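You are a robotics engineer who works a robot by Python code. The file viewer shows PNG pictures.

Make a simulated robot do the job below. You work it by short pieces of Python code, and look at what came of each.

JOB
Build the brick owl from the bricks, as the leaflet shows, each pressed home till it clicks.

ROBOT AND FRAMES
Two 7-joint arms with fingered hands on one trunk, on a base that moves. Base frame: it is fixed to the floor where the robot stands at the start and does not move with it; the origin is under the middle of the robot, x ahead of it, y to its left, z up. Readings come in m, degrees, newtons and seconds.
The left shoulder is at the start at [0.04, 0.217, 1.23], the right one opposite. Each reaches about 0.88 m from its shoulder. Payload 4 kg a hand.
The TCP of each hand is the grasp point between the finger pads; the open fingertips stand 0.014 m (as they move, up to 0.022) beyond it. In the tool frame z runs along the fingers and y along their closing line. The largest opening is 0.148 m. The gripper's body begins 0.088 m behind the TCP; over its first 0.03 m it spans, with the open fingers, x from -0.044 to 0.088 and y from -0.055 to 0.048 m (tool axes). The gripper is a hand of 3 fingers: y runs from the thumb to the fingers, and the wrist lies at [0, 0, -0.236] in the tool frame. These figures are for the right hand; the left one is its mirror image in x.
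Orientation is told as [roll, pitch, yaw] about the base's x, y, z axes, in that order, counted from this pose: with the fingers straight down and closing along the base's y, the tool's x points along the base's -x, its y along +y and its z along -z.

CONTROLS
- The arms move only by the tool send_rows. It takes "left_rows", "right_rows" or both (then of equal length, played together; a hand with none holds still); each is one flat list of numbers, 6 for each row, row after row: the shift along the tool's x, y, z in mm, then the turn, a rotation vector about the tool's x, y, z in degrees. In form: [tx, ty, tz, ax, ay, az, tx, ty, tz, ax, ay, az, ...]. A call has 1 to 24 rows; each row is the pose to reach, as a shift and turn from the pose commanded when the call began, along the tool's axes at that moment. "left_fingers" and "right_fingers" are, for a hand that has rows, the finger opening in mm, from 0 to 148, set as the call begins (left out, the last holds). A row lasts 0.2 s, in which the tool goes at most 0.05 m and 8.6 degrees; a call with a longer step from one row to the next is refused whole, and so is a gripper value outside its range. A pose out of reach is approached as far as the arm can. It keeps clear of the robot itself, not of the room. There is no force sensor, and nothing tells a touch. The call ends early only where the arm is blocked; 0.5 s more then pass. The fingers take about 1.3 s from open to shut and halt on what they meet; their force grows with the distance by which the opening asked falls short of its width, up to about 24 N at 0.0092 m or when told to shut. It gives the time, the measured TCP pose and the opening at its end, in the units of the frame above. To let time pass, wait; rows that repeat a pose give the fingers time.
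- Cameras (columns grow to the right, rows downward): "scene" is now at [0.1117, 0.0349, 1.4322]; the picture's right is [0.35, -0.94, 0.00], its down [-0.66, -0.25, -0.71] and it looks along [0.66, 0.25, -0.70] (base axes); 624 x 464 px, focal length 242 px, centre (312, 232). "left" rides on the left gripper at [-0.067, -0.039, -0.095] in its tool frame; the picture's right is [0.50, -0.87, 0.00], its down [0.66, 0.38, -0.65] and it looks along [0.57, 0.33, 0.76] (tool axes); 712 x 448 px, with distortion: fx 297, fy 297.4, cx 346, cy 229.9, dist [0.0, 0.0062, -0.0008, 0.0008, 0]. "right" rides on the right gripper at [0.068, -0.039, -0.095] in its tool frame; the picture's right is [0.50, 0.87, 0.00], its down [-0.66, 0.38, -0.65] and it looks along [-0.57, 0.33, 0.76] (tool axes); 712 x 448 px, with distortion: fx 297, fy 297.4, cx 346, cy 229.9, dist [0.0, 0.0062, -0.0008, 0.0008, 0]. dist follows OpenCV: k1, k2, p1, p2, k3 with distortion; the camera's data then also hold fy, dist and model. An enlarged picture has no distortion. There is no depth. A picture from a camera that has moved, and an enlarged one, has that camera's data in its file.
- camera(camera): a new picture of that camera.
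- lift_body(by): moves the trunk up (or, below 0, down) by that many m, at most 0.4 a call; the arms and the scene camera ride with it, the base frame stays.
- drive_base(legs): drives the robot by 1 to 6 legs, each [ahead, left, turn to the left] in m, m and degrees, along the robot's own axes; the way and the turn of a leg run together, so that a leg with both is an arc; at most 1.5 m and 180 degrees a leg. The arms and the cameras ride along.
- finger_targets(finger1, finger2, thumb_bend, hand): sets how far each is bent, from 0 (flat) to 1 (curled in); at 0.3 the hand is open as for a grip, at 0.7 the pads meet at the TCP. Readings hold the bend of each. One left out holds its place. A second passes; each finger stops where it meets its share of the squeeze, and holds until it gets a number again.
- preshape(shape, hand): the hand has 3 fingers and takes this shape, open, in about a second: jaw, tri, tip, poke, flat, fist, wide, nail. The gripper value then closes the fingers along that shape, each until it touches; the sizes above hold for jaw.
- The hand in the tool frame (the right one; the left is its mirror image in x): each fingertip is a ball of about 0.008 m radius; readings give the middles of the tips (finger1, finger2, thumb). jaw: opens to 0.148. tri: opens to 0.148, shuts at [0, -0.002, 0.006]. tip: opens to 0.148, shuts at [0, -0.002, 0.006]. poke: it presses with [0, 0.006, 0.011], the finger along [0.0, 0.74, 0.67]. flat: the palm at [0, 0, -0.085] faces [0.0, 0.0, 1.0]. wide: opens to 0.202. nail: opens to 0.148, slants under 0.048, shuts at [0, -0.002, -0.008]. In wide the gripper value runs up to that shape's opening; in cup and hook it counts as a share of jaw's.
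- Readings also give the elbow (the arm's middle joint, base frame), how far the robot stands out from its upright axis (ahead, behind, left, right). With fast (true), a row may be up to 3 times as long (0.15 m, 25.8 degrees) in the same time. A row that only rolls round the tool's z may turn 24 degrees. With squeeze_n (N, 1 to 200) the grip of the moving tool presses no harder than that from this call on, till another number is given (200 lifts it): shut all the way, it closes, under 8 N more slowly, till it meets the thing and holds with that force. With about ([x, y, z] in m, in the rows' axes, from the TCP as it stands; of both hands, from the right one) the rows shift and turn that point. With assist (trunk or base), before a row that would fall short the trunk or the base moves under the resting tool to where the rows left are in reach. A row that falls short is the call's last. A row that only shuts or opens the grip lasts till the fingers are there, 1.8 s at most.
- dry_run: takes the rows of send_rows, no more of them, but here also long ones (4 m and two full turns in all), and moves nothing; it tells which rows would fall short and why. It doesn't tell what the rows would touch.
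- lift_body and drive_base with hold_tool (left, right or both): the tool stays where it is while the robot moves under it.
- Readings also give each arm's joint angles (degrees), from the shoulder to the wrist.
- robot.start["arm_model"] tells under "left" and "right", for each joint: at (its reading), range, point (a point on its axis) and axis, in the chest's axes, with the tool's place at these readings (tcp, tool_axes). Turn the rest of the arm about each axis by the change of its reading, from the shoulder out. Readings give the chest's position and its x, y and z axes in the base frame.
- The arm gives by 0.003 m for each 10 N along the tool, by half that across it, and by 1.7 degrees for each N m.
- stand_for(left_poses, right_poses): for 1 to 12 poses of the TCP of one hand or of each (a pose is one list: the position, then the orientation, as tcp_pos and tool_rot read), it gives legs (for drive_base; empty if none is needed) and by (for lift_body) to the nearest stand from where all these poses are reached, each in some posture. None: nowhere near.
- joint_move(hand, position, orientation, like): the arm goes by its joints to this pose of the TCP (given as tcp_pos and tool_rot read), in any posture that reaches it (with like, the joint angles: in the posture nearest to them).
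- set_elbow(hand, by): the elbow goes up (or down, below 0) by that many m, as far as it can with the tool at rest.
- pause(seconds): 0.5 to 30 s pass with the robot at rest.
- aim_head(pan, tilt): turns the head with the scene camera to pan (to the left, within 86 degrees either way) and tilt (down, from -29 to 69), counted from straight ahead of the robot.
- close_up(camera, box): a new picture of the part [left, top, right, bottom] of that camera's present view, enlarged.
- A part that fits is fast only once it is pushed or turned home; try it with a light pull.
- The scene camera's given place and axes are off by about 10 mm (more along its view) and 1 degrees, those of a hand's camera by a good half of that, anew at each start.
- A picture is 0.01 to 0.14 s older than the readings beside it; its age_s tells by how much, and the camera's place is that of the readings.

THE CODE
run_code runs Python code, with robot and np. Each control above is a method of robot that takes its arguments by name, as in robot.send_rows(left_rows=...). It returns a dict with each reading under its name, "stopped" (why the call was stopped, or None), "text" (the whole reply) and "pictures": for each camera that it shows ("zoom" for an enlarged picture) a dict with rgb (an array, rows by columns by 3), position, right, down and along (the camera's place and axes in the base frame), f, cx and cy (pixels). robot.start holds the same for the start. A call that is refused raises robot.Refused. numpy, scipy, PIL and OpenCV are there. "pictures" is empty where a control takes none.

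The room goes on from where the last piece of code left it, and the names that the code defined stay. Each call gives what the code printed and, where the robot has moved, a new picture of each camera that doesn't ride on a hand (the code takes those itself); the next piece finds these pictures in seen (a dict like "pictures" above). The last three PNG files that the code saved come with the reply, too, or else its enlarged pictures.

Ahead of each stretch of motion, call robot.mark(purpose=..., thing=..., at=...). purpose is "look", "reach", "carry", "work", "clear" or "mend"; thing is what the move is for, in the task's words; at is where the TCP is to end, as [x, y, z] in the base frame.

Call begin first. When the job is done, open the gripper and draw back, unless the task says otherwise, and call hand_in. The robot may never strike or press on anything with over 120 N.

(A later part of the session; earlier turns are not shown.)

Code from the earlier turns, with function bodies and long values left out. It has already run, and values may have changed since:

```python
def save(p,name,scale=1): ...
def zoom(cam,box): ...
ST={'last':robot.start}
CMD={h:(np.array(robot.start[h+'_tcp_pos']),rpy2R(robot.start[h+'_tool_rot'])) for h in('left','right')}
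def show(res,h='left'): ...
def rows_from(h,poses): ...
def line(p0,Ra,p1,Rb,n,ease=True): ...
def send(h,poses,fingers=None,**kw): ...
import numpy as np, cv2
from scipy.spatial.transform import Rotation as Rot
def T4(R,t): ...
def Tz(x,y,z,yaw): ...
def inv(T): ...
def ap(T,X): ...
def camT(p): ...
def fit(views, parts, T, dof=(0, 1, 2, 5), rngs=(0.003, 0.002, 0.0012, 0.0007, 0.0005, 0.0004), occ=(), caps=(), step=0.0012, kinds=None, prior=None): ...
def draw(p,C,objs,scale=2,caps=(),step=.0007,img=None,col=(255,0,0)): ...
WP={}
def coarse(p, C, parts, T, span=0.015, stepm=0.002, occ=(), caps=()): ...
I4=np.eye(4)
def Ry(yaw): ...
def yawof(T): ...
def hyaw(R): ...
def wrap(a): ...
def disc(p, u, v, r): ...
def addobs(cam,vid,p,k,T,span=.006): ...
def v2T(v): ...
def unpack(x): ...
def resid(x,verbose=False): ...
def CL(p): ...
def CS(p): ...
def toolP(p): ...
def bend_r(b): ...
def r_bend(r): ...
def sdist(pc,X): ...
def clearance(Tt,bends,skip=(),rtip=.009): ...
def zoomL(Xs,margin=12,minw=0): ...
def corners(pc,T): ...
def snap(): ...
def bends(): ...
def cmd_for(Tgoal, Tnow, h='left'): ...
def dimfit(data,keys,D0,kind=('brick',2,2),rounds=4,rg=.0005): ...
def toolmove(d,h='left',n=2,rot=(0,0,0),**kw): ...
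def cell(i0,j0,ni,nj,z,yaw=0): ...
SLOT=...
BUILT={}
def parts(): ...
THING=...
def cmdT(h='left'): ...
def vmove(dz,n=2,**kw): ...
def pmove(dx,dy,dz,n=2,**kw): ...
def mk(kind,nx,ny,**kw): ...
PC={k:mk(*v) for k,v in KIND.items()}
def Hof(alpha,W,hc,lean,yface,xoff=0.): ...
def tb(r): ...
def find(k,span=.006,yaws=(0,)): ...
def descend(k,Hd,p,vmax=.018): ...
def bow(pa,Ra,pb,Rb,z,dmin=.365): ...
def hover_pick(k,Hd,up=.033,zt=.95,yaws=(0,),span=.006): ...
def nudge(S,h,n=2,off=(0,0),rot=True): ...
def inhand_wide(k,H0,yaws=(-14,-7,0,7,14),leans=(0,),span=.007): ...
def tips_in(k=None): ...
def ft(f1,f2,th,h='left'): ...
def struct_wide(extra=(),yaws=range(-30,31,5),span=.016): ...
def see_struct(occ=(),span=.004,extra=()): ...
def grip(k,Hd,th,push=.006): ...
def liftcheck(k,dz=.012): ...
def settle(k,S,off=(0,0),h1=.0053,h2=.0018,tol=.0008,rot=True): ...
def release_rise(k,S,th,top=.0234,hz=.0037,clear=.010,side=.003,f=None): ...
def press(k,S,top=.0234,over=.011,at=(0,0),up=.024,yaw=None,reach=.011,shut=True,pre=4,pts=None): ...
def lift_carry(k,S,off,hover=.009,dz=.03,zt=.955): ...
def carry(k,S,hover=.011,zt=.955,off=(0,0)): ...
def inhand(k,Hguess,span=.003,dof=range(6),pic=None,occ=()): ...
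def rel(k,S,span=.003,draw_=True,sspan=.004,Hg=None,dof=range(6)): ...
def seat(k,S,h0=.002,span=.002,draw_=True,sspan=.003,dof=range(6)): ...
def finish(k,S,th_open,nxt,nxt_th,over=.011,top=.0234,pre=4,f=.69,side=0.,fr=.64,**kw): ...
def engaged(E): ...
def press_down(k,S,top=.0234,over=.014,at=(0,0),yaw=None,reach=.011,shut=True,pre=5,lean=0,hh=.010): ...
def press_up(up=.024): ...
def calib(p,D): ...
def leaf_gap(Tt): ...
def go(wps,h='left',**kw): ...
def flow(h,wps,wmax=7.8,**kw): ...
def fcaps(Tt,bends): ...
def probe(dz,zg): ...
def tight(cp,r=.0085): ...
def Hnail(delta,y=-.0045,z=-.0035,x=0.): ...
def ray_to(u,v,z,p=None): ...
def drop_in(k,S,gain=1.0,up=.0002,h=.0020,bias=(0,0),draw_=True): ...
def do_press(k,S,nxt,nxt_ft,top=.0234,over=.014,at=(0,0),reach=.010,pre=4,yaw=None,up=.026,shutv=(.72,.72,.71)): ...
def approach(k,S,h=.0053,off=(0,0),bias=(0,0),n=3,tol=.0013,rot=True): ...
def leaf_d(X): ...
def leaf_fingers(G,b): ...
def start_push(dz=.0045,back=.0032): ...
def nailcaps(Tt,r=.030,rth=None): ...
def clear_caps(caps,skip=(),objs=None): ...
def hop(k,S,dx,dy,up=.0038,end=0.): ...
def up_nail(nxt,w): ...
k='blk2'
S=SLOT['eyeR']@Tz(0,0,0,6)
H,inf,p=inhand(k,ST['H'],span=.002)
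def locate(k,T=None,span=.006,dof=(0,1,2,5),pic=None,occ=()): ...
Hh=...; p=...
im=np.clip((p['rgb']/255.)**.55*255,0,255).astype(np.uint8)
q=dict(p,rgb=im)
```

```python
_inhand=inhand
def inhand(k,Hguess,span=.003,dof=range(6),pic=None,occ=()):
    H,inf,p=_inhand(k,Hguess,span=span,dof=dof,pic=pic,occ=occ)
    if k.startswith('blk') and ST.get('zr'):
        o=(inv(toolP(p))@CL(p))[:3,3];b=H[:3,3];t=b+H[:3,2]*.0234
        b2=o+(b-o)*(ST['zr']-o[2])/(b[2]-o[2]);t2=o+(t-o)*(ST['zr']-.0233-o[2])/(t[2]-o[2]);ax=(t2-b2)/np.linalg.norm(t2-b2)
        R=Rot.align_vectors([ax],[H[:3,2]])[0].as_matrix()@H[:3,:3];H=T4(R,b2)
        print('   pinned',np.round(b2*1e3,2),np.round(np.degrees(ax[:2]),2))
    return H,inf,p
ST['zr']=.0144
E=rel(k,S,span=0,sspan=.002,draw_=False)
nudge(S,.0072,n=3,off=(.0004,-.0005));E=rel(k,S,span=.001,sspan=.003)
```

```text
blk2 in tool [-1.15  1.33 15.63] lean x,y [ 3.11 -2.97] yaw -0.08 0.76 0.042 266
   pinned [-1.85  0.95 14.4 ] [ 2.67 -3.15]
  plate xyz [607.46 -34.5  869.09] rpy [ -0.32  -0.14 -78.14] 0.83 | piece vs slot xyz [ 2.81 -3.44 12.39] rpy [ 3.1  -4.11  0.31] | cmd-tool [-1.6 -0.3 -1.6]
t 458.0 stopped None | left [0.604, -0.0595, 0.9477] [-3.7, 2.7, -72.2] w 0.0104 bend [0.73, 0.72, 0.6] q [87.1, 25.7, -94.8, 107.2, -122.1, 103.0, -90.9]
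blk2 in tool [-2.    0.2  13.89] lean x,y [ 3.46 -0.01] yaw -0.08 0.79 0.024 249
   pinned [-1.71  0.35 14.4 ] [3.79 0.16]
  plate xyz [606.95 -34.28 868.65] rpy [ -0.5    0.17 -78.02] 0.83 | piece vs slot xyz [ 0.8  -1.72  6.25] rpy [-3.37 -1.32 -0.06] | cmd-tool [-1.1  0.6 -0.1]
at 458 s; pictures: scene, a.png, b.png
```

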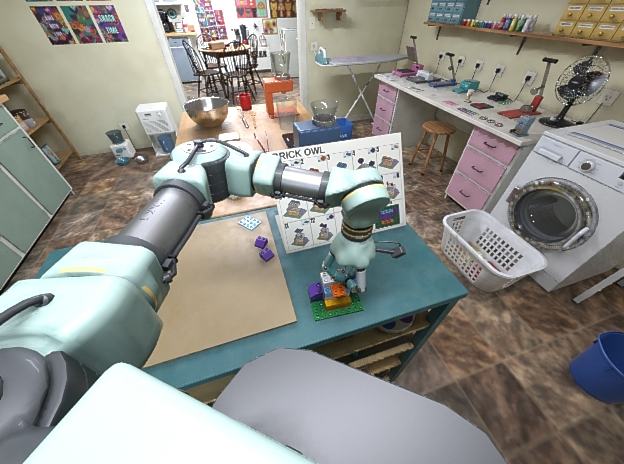

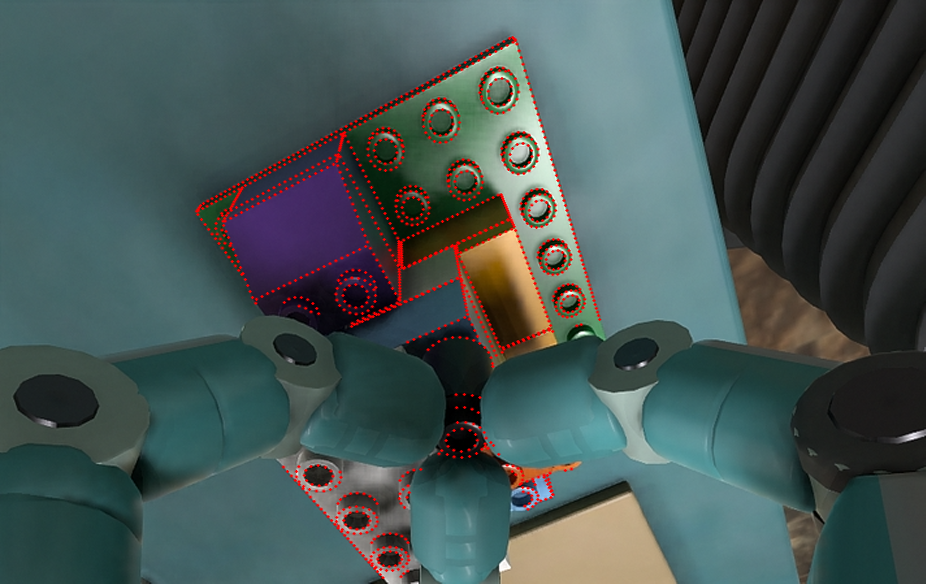

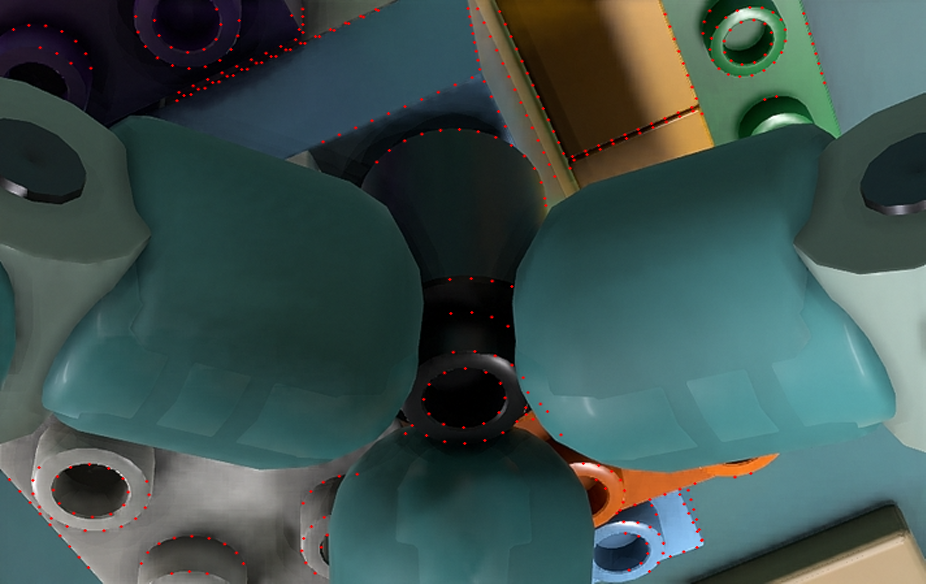

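```python
nudge(S,.0056,n=2,off=(.0001,-.0002));E=rel(k,S,span=.001,sspan=.003);print(ST['last']['left_fingertips'])
```

```text
t 458.9 stopped None | left [0.6037, -0.0568, 0.9473] [-0.2, 4.2, -72.0] w 0.0104 bend [0.73, 0.72, 0.6] q [88.6, 23.8, -96.9, 107.9, -124.3, 104.7, -88.9]
blk2 in tool [-2.06  0.15 13.7 ] lean x,y [ 3.2  -0.15] yaw -0.08 0.76 0.037 249
   pinned [-1.66  0.36 14.4 ] [3.63 0.05]
  plate xyz [607.72 -33.94 870.18] rpy [ -0.08   0.18 -78.04] 0.85 | piece vs slot xyz [-0.74 -0.35  5.6 ] rpy [-0.    0.39 -0.11] | cmd-tool [-0.9 -0.3 -1.6]
[[-0.0106, 0.0057, -0.0088], [0.0114, 0.0058, -0.0081], [-0.0002, -0.0125, -0.0079]]
at 459 s; pictures: scene, a.png, b.png
```

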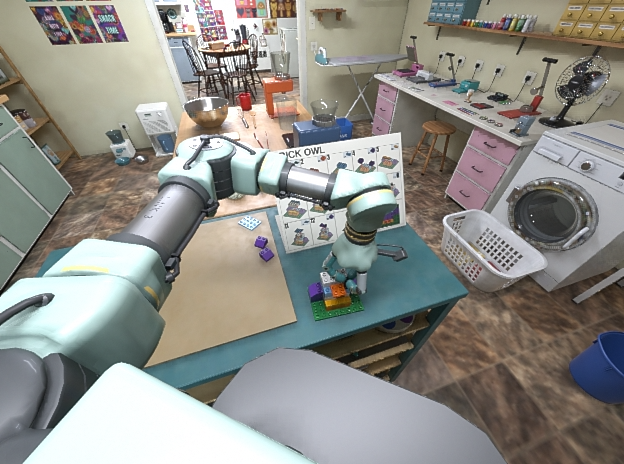

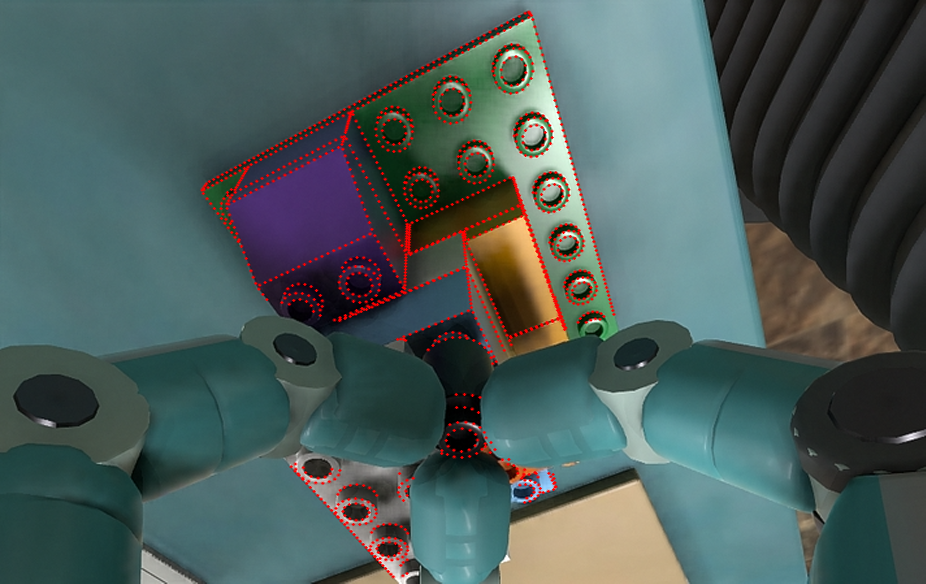

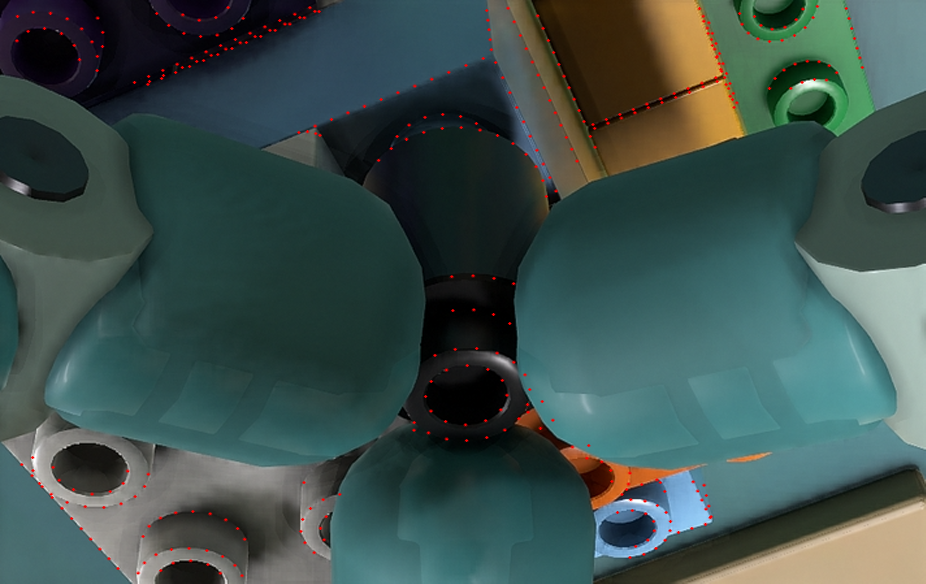

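```python
E=drop_in(k,S,gain=.6,bias=(0,.0003),up=0.,h=.0020);print(ST['last']['left_fingertips'])
```

```text
t 459.9 stopped None | left [0.6042, -0.0584, 0.9445] [-0.2, 4.2, -72.0] w 0.0104 bend [0.73, 0.73, 0.6] q [88.3, 23.7, -97.1, 107.6, -124.5, 104.4, -88.9]
blk2 in tool [-1.96  0.27 13.68] lean x,y [ 2.89 -0.59] yaw -0.07 0.78 0.031 249
   pinned [-1.54  0.49 14.4 ] [ 3.33 -0.38]
  plate xyz [608.09 -35.62 869.79] rpy [ -0.16   0.   -78.  ] 0.84 | piece vs slot xyz [-0.58  0.25  2.52] rpy [ 0.53  0.86 -0.1 ] | cmd-tool [-1.3  1.  -1.8]
engaged False
[[-0.0106, 0.0057, -0.0088], [0.0114, 0.0058, -0.0081], [-0.0002, -0.0125, -0.0079]]
at 460 s; pictures: scene, a.png, b.png
```

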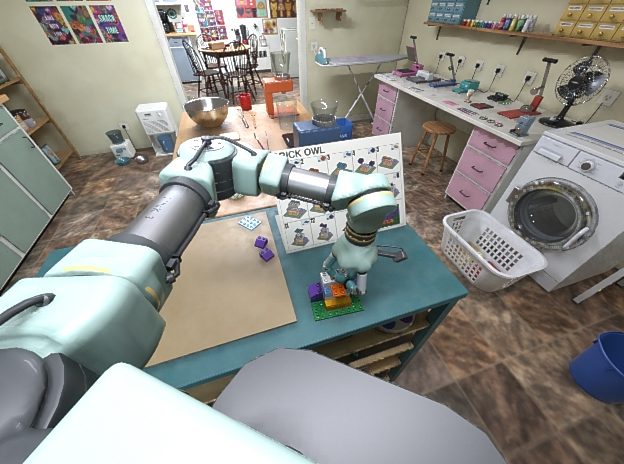

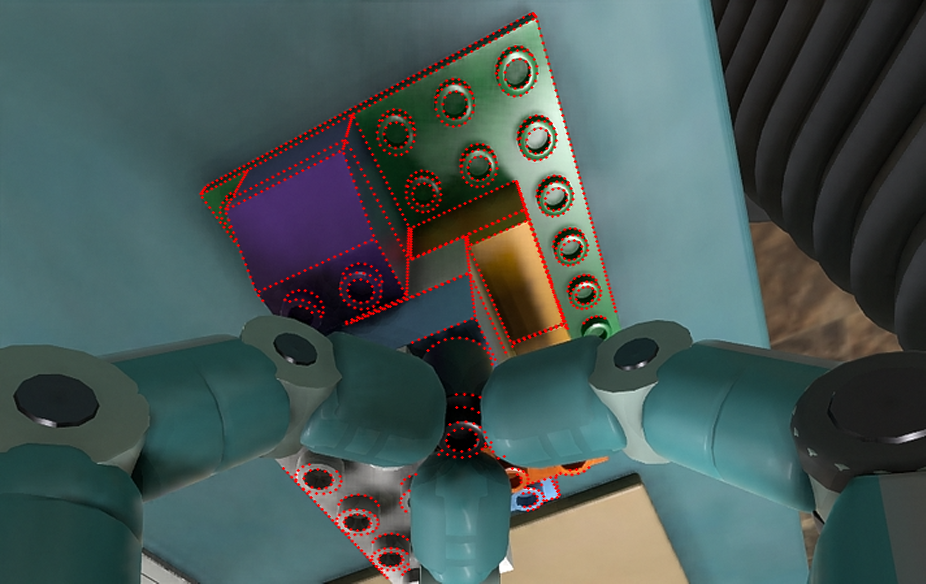

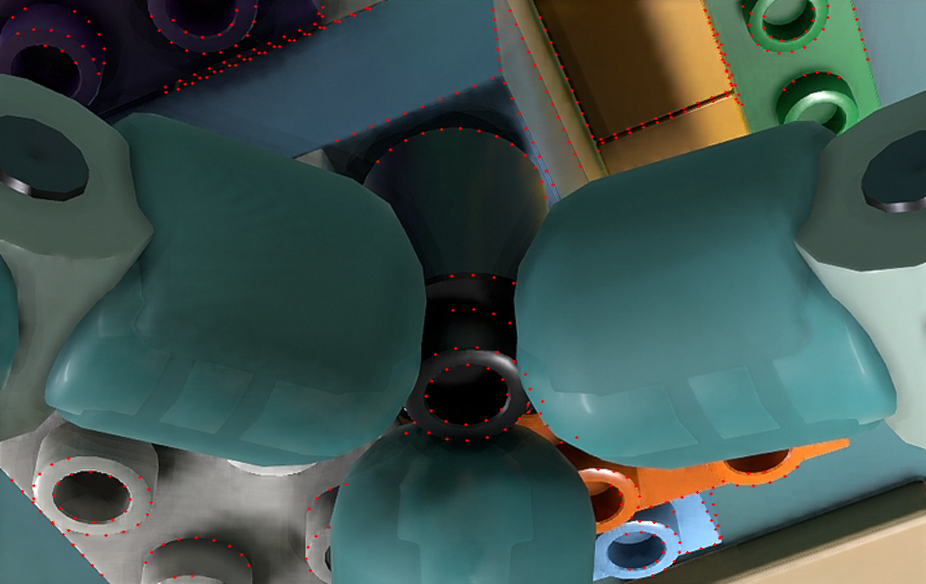

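```python
ST['zr']=None
pmove(0,0,-.003,n=2);E=rel(k,S,span=.001,sspan=.002);print(ST['last']['left_fingertips'])
```

```text
cmd z 939.6 t 460.7 stopped None | left [0.6037, -0.0586, 0.9425] [-0.2, 4.2, -72.0] w 0.0103 bend [0.72, 0.73, 0.6] q [88.1, 23.6, -97.2, 107.3, -124.6, 104.3, -89.0]
blk2 in tool [-0.24  0.43 15.28] lean x,y [0.69 0.59] yaw -0.11 0.68 0.043 267
  plate xyz [606.83 -34.7  869.75] rpy [ -0.2    0.02 -77.9 ] 0.84 | piece vs slot xyz [-1.11  0.42  0.23] rpy [-0.43  3.46 -0.1 ] | cmd-tool [-0.6  0.8 -3.3]
Traceback (most recent call last):
  File "code192", line 2, in <module>
    pmove(0,0,-.003,n=2);E=rel(k,S,span=.001,sspan=.002);print(ST['last']['left_fingertips'])
                           ~~~^^^^^^^^^^^^^^^^^^^^^^^^^^
  File "code66", line 16, in rel
    if not ST['ok']: raise RuntimeError('poor fit')
                     ^^^^^^^^^^^^^^^^^^^^^^^^^^^^^^
RuntimeError: poor fit
at 461 s; pictures: scene, a.png, b.png
```

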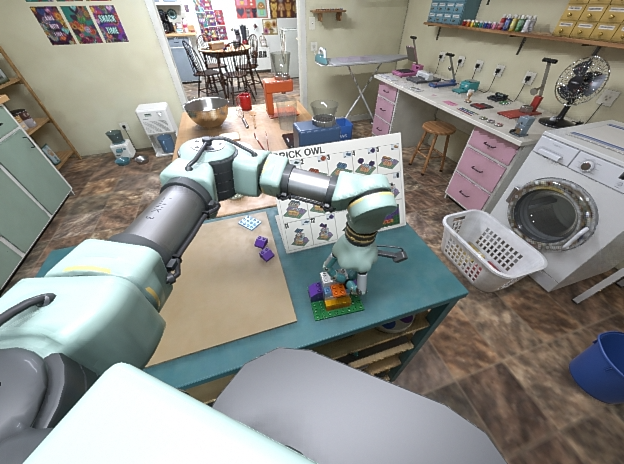

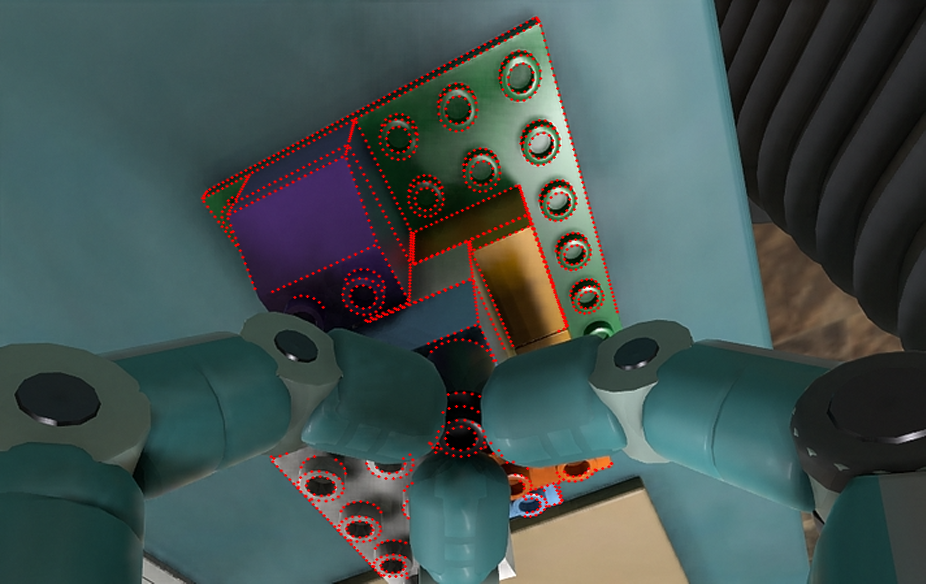

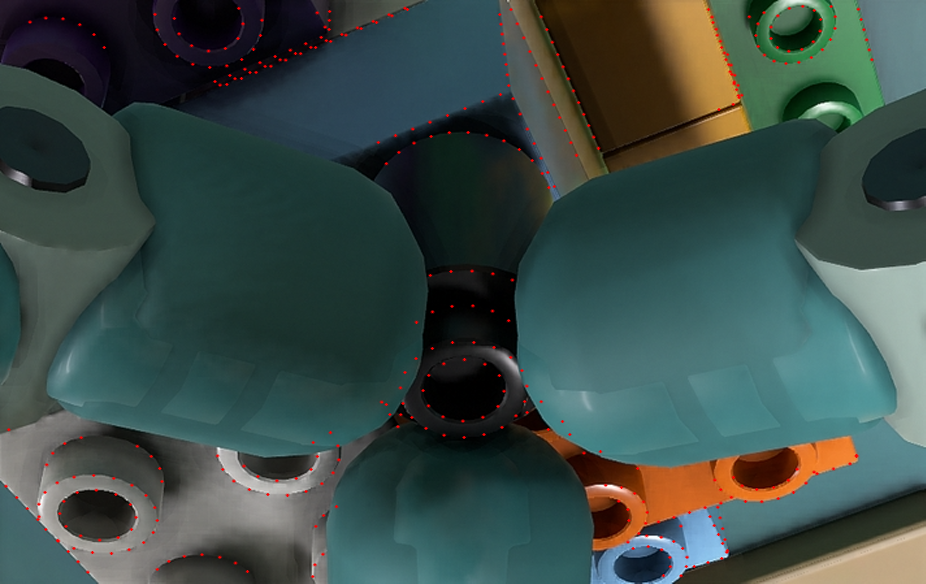

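```python
p0,Rc=CMD['left']
res=send('left',[(p0+[0,0,.0028],Rc)]);p0,Rc=CMD['left']
res=send('left',[(p0,Rc)],fingers=28,squeeze_n=200);show(res)
Rg=Ry(yawof(ST['TP']));c=ap(ST['TP'],S[:3,3]+[0,.001,.0234+.011+.012])
ps=[(p0+[0,0,.008],Rc),(p0+[0,0,.017],Rc)]+line(p0+[0,0,.017],Rc,c+[-.0003,0,0],Rg,3)
res=send('left',ps);show(res)
E=seat(k,S,.002,span=.002)
```

```text
t 462.7 stopped None | left [0.6037, -0.0582, 0.9438] [-0.2, 4.2, -72.0] w 0.0293 bend [0.68, 0.67, 0.56] q [88.2, 23.7, -97.2, 107.6, -124.5, 104.3, -88.9]
t 464.1 stopped None | left [0.6056, -0.059, 0.9744] [0.2, 0.1, -77.6] w 0.0288 bend [0.68, 0.67, 0.56] q [91.2, 26.1, -95.3, 111.5, -123.3, 103.0, -92.4]
  plate xyz [609.45 -33.07 868.63] rpy [ -0.16  -0.25 -78.14] 0.85 | blk2 vs slot xyz [-0.03 -0.05  2.23] rpy [0.55 5.18 0.08] 0.95 464 | tcp vs slot [ 1.8 -2.2 45.8] | cmd-tool [-0.5  0.5  1.1]
at 464 s; pictures: scene, a.png, b.png
```

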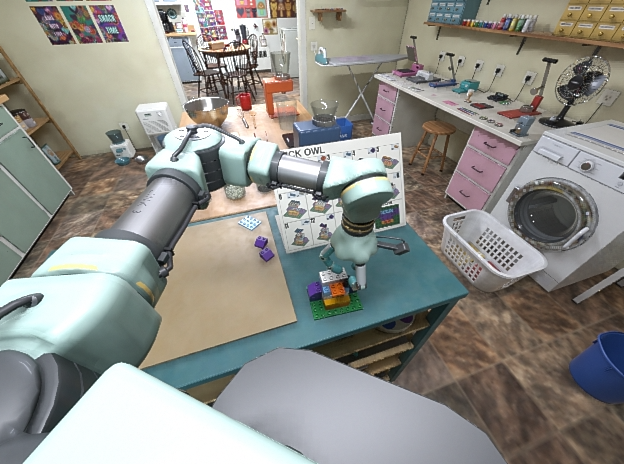

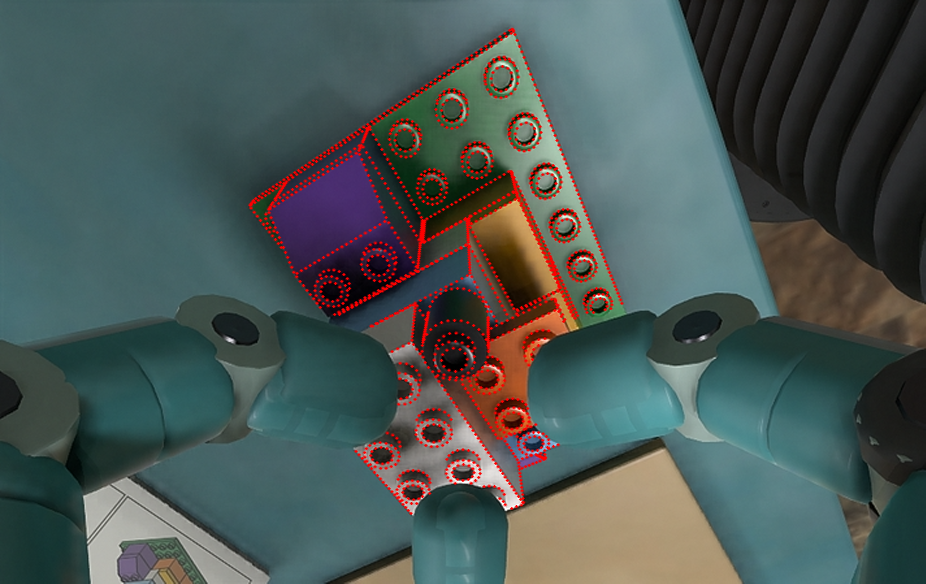

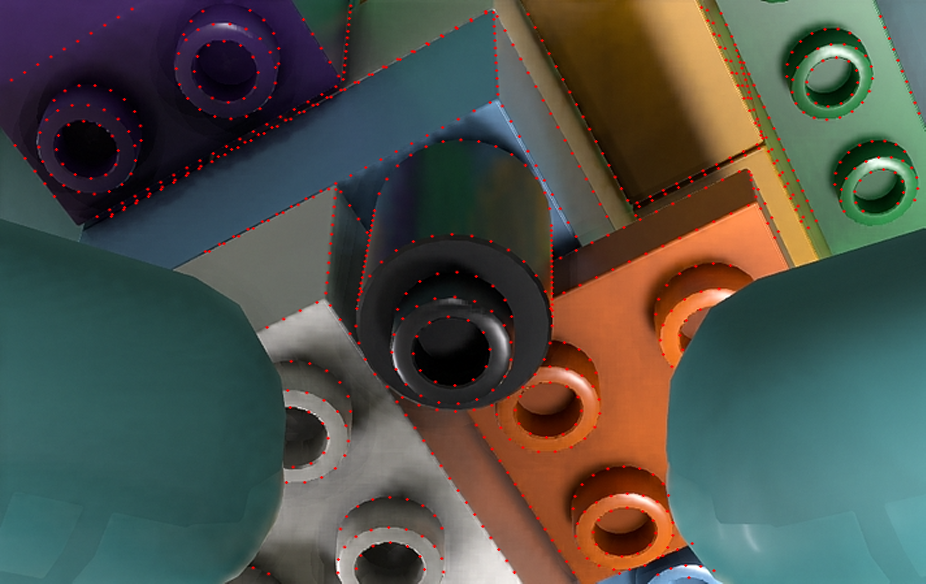

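```python
r_=ft(.715,.715,.69);t=np.array(r_['left_fingertips']);cen=t.mean(0);print(cen)
press_down(k,S,top=.0234,over=.008,at=(.0004,float(-cen[1])),reach=.009,shut=False,pre=2,hh=.009,yaw=yawof(ST['TP']))
up_nail('blk1',24)
E=seat(k,S,0.,span=.001)
```

```text
t 465.5 bend [0.71, 0.71, 0.68] tips [[-6.6, 2.8, 1.7], [7.7, 3.3, 1.5], [0.4, -7.3, 1.7]] w 0.0002 
[ 0.0005 -0.0004  0.0016]
t 467.4 stopped None | left [0.6055, -0.0573, 0.956] [0.3, 0.1, -78.1] w 0.0002 bend [0.71, 0.7, 0.69] q [89.5, 26.3, -96.4, 111.2, -124.7, 101.3, -92.5]
[[-0.0043, 0.0034, 0.0036], [0.008, 0.0049, 0.0041], [0.0006, -0.0096, 0.006]]
t 468.6 stopped None | left [0.6071, -0.0566, 0.9682] [0.2, 0.1, -78.2] w 0.0003 bend [0.7, 0.7, 0.69] q [90.8, 26.4, -95.9, 111.4, -123.4, 102.1, -92.8]
t 469.9 stopped None | left [0.6074, -0.0569, 0.9843] [0.2, 0.1, -78.2] w 0.0253 bend [0.7, 0.7, 0.56] q [92.7, 26.5, -95.2, 111.6, -121.8, 103.3, -93.6]
nail [[-0.0161, 0.0084, -0.0097], [0.0163, 0.0088, -0.0086], [0.0003, -0.0198, -0.0086]]
  plate xyz [608.78 -33.16 869.62] rpy [ -0.19  -0.02 -77.78] 0.84 | blk2 vs slot xyz [ 0.02 -0.04  0.06] rpy [0.17 0.32 0.  ] 0.97 465 | tcp vs slot [ 0.2  0.9 57.4] | cmd-tool [-0.6  0.6 -1.2]
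at 470 s; pictures: scene, a.png, b.png
```

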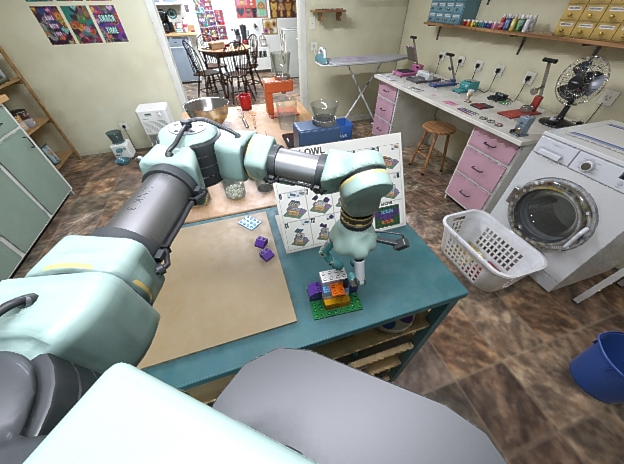

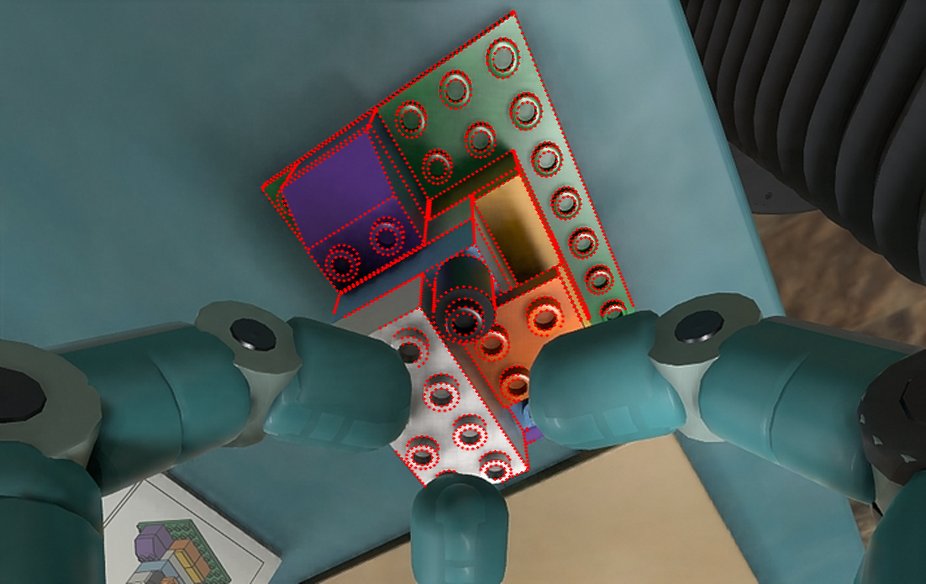

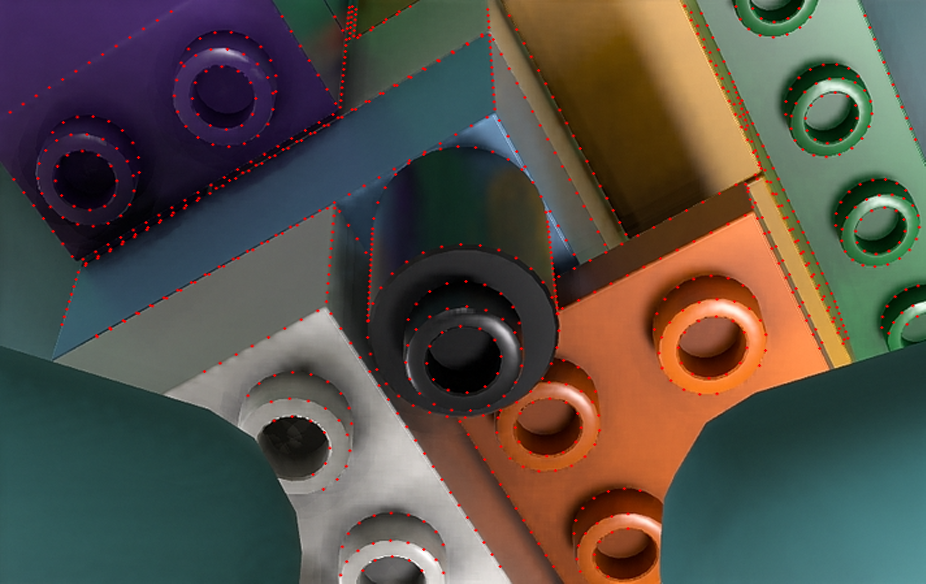

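```python
BUILT[k]=S.copy();k='blk1'
WP[k]=Tz(.7865,.5845,.8721,-15)
Hd=Hnail(0,y=0,z=.0146)
G=WP[k]@inv(Hd)
r_=robot.dry_run(left_rows=rows_from('left',[(np.r_[.70,.27,.985],Ry(-45)),(np.r_[G[:2,3]-[.004,.014],.975],G[:3,:3]),(G[:3,3],G[:3,:3])]));print(r_['text'][:400])
if r_['text'].startswith('every row'):
    p=hover_pick(k,Hd,up=.024,zt=.975,span=.008)
```

```text
every row is in reach
left fingertips at the last pose, as now bent (base frame): [[0.804, 0.59, 0.897], [0.773, 0.598, 0.897], [0.78, 0.565, 0.897]]
hand yaw -15.0 {'blk1': np.float64(8.5)}
t 475.0 stopped None | left [0.7841, 0.5836, 0.9132] [-0.1, 0.2, -14.8] w 0.0234 bend [0.69, 0.69, 0.57] q [78.6, 76.6, -95.3, 44.6, -107.3, 91.5, -143.3]
elbow [0.5233, 0.5034, 1.2083]
blk1 xyz [785.01 583.43 871.11] rpy [  0.   0. -15.] 0.94 0.059 465 moved [-1.5 -1.1 -1. ] cmd-tool [ 0.9  2.9 -0.3]
at 475 s; pictures: scene, a.png
```

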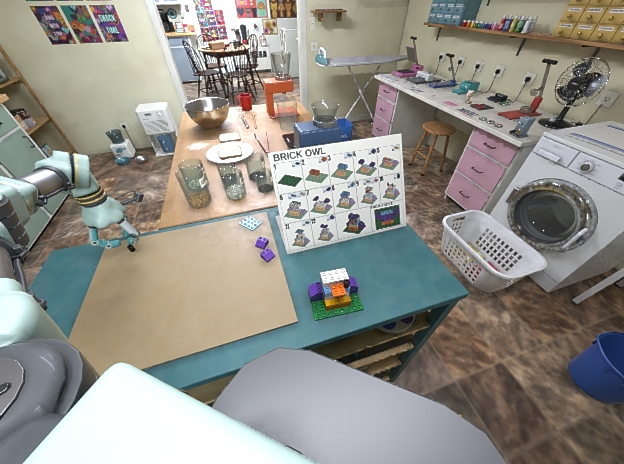

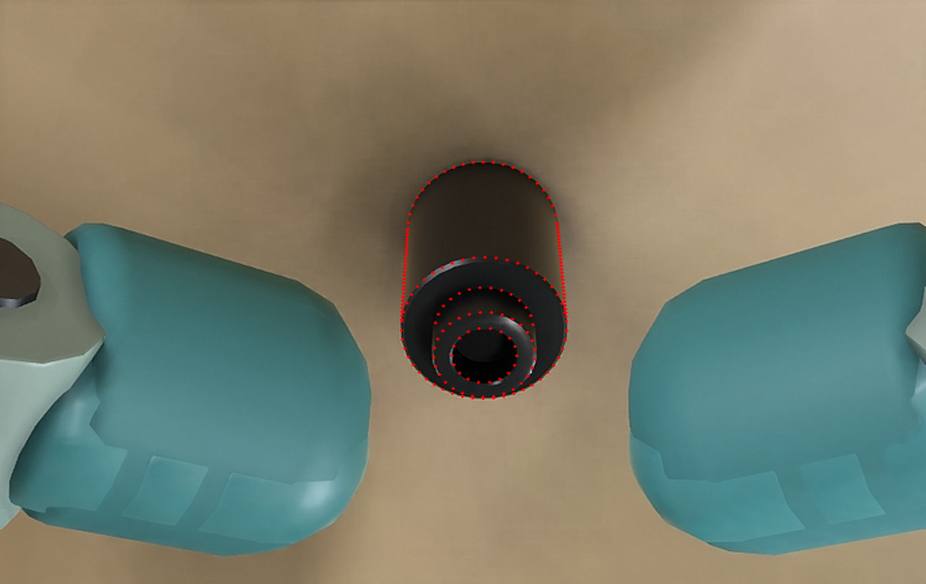

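```python
descend(k,Hd,p,vmax=.014)
snap();H,inf,p=inhand(k,Hd,span=.003,dof=(0,1,2));ST['H']=H;tips_in()
d=H[:3,3]-np.array([-.0004,.0002,.0143]);print('d',np.round(d*1e3,1))
if np.abs(d[:2]).max()>.0011 or abs(d[2])>.0005:
    show(toolmove(d,n=1));snap();H,inf,p=inhand(k,Hd,span=.002,dof=(0,1,2));ST['H']=H;tips_in()
save(draw(p,CL(p),[(PC[k],toolP(p)@H)],step=.001,scale=1.3),'a.png')
if .0132<H[2,3]<.0149 and np.abs(H[:2,3]).max()<.0018:
    p0,Rc=CMD['left']
    res=send('left',[(p0,Rc)],fingers=0,squeeze_n=6);show(res);print(res['left_fingertips'])
    snap();H,inf,p=inhand(k,H,span=.002,dof=range(6));ST['H']=H
    t=ap(inv(H),np.array(res['left_fingertips']));print('r',np.round(np.hypot(t[:,0],t[:,1])*1e3,1),np.round(t[:,2]*1e3,1))
    save(draw(p,CL(p),[(PC[k],toolP(p)@H)],step=.001,scale=1.3),'b.png')
```

```text
clear {'blk1': np.float64(9.3)}
t 476.1 stopped None | left [0.7858, 0.587, 0.887] [-0.1, 0.2, -14.8] w 0.0234 bend [0.69, 0.69, 0.57] q [73.9, 74.4, -94.6, 40.2, -102.9, 87.9, -144.6]
blk1 in tool [-0.41 -1.75 15.62] lean x,y [-0.  0.] yaw 0.0 0.97 0.051 448
tips in piece [[16.5, 11.6, 24.0], [-17.3, 11.4, 23.9], [-1.0, -18.3, 23.3]]
d [-0.  -2.   1.3]
t 476.8 stopped None | left [0.7853, 0.5858, 0.8853] [-0.1, 0.2, -14.8] w 0.0234 bend [0.69, 0.69, 0.57] q [73.6, 74.6, -94.5, 40.9, -102.8, 87.4, -143.9]
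blk1 in tool [-0.62 -0.08 13.64] lean x,y [0. 0.] yaw -0.0 0.96 0.055 448
tips in piece [[16.3, 9.9, 22.0], [-17.5, 9.7, 21.9], [-1.2, -20.0, 21.3]]
t 478.0 stopped None | left [0.7844, 0.5843, 0.8861] [-0.1, 0.2, -14.8] w 0.0093 bend [0.72, 0.72, 0.61] q [73.7, 74.8, -94.5, 41.4, -102.9, 87.4, -143.6]
[[-0.0108, 0.0063, -0.0085], [0.0118, 0.0067, -0.0079], [-0.0003, -0.012, -0.0084]]
blk1 in tool [ 0.22  1.49 14.1 ] lean x,y [ 0.28 -0.1 ] yaw -0.0 0.77 0.025 245
r [12.1 12.6 13.5] [22.5 22.  22.5]
at 478 s; pictures: scene, a.png, b.png
```

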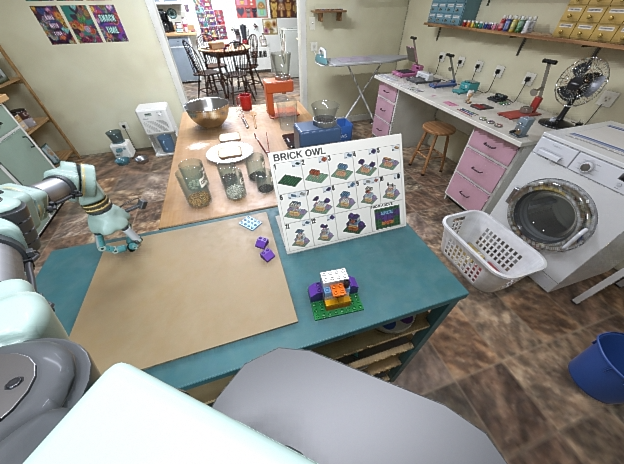

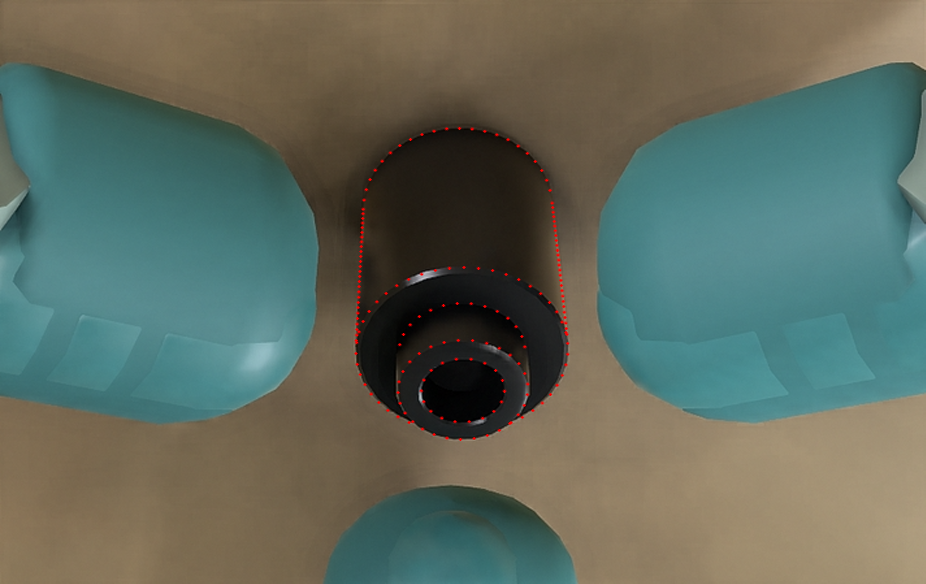

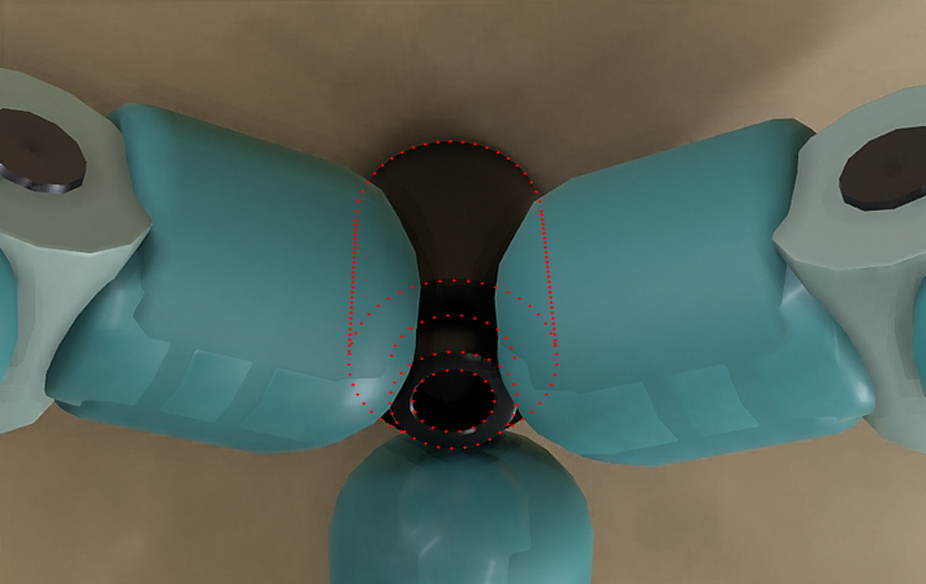

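```python
S=SLOT['eyeL']@Tz(0,0,0,-6)
robot.mark(purpose='carry',thing=THING[k],at=[float(x) for x in (ST['TP']@S@inv(ST['H']))[:3,3]])
res=vmove(.012,n=2);print(res['left_fingertips'])
snap();H,inf,p=inhand(k,ST['H'],span=.002)
save(draw(p,CL(p),[(PC[k],toolP(p)@H)],step=.001,scale=1.3),'c.png')
assert np.abs(H[:3,3]-ST['H'][:3,3]).max()<.0015 and inf['inl']>.68
ST['zr']=float((H[2,3]+ST['H'][2,3])/2-.0002);ST['H']=H;print(ST['zr'])
carry(k,S,hover=.011,zt=.99,off=(-.002,-.004))
try: E=rel(k,S,span=.002,sspan=.004)
except RuntimeError as e: print(e)
```

```text
cmd z 896.1 t 479.0 stopped None | left [0.7837, 0.5844, 0.8973] [-0.1, 0.2, -14.8] w 0.0093 bend [0.72, 0.72, 0.61] q [75.6, 75.6, -94.7, 42.4, -104.7, 89.2, -143.8]
[[-0.0108, 0.0063, -0.0085], [0.0118, 0.0067, -0.0079], [-0.0003, -0.012, -0.0084]]
blk1 in tool [ 0.26  1.56 13.99] lean x,y [-0.23 -0.52] yaw -0.0 0.77 0.026 247
0.013843150363777234
t 484.0 stopped None | left [0.5899, -0.0114, 0.9517] [-0.4, -0.1, -83.7] w 0.0083 bend [0.72, 0.72, 0.62] q [89.0, 33.3, -96.8, 120.4, -125.4, 100.8, -95.5]
elbow [0.652, 0.2618, 1.2216]
blk1 in tool [-0.09  2.54 14.4 ] lean x,y [-0.42 -4.11] yaw -0.02 0.73 0.029 259
   pinned [-0.42  2.36 13.84] [-0.57 -4.17]
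  plate xyz [608.76 -32.12 869.64] rpy [ -0.2   -0.07 -77.83] 0.79 | piece vs slot xyz [ 1.97 -3.94 11.32] rpy [3.86 0.38 0.17] | cmd-tool [-0.5  1.7 -0.8]
at 484 s; pictures: scene, c.png, a.png, b.png
```

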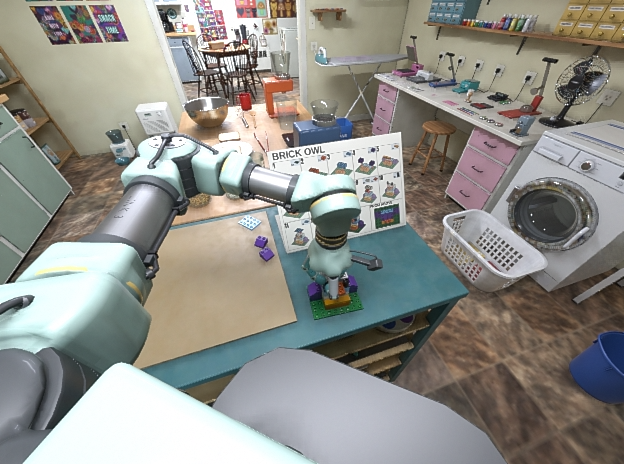

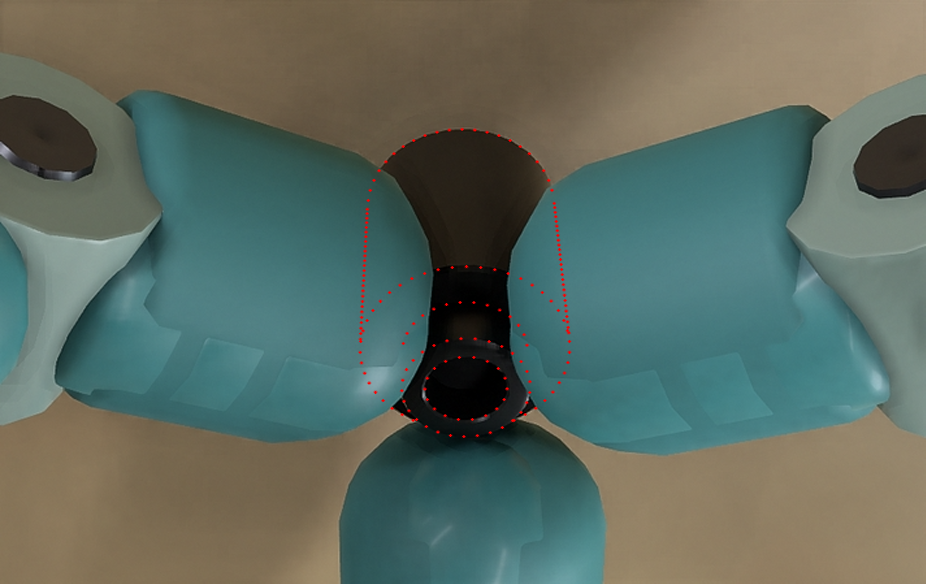

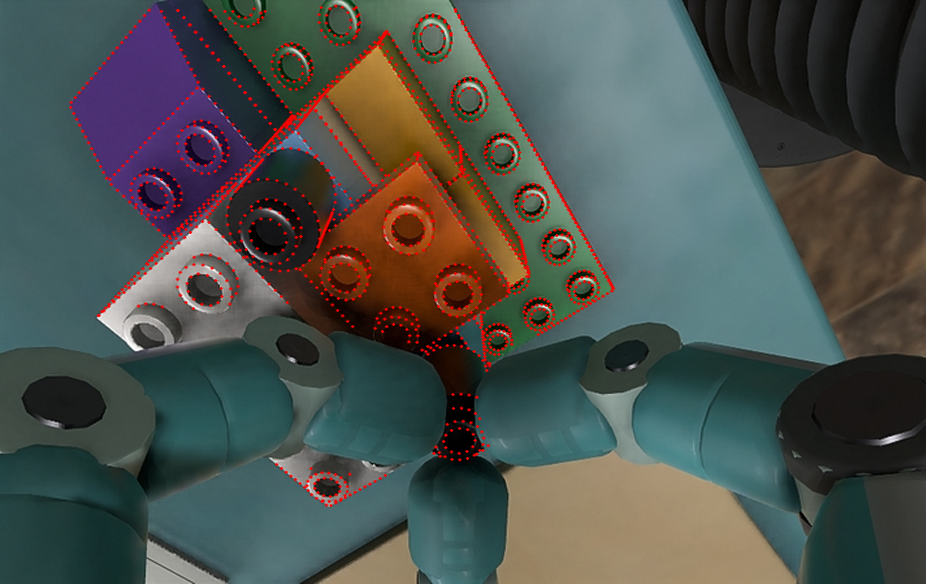

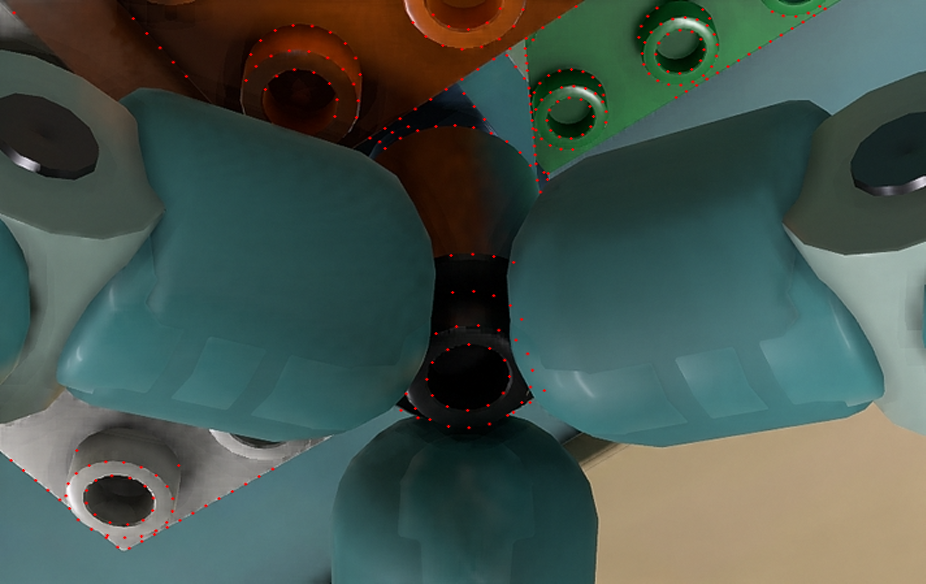

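```python
def relq(k,S,**kw):
    try: return rel(k,S,**kw)
    except RuntimeError as e: print(e);return ST['E']
nudge(S,.0072,n=3,off=(-.0005,-.0003),rot=False);E=relq(k,S,span=.001,sspan=.003);print(ST['last']['left_fingertips'])
```

```text
t 484.9 stopped None | left [0.594, -0.0083, 0.9479] [-0.4, 0.0, -83.7] w 0.0083 bend [0.72, 0.72, 0.62] q [88.7, 33.9, -97.2, 120.3, -125.7, 100.3, -96.0]
blk1 in tool [-0.02  2.59 14.51] lean x,y [-0.4  -4.11] yaw -0.01 0.72 0.031 260
   pinned [-0.41  2.37 13.84] [-0.59 -4.19]
  plate xyz [609.17 -32.69 868.29] rpy [ -0.08   0.05 -77.83] 0.81 | piece vs slot xyz [-1.65 -0.83  7.32] rpy [3.86 0.37 0.15] | cmd-tool [-0.1  1.3  0.4]
[[-0.0108, 0.0063, -0.0085], [0.0118, 0.0067, -0.0079], [0.0, -0.0122, -0.0063]]
at 485 s; pictures: scene, a.png, b.png
```

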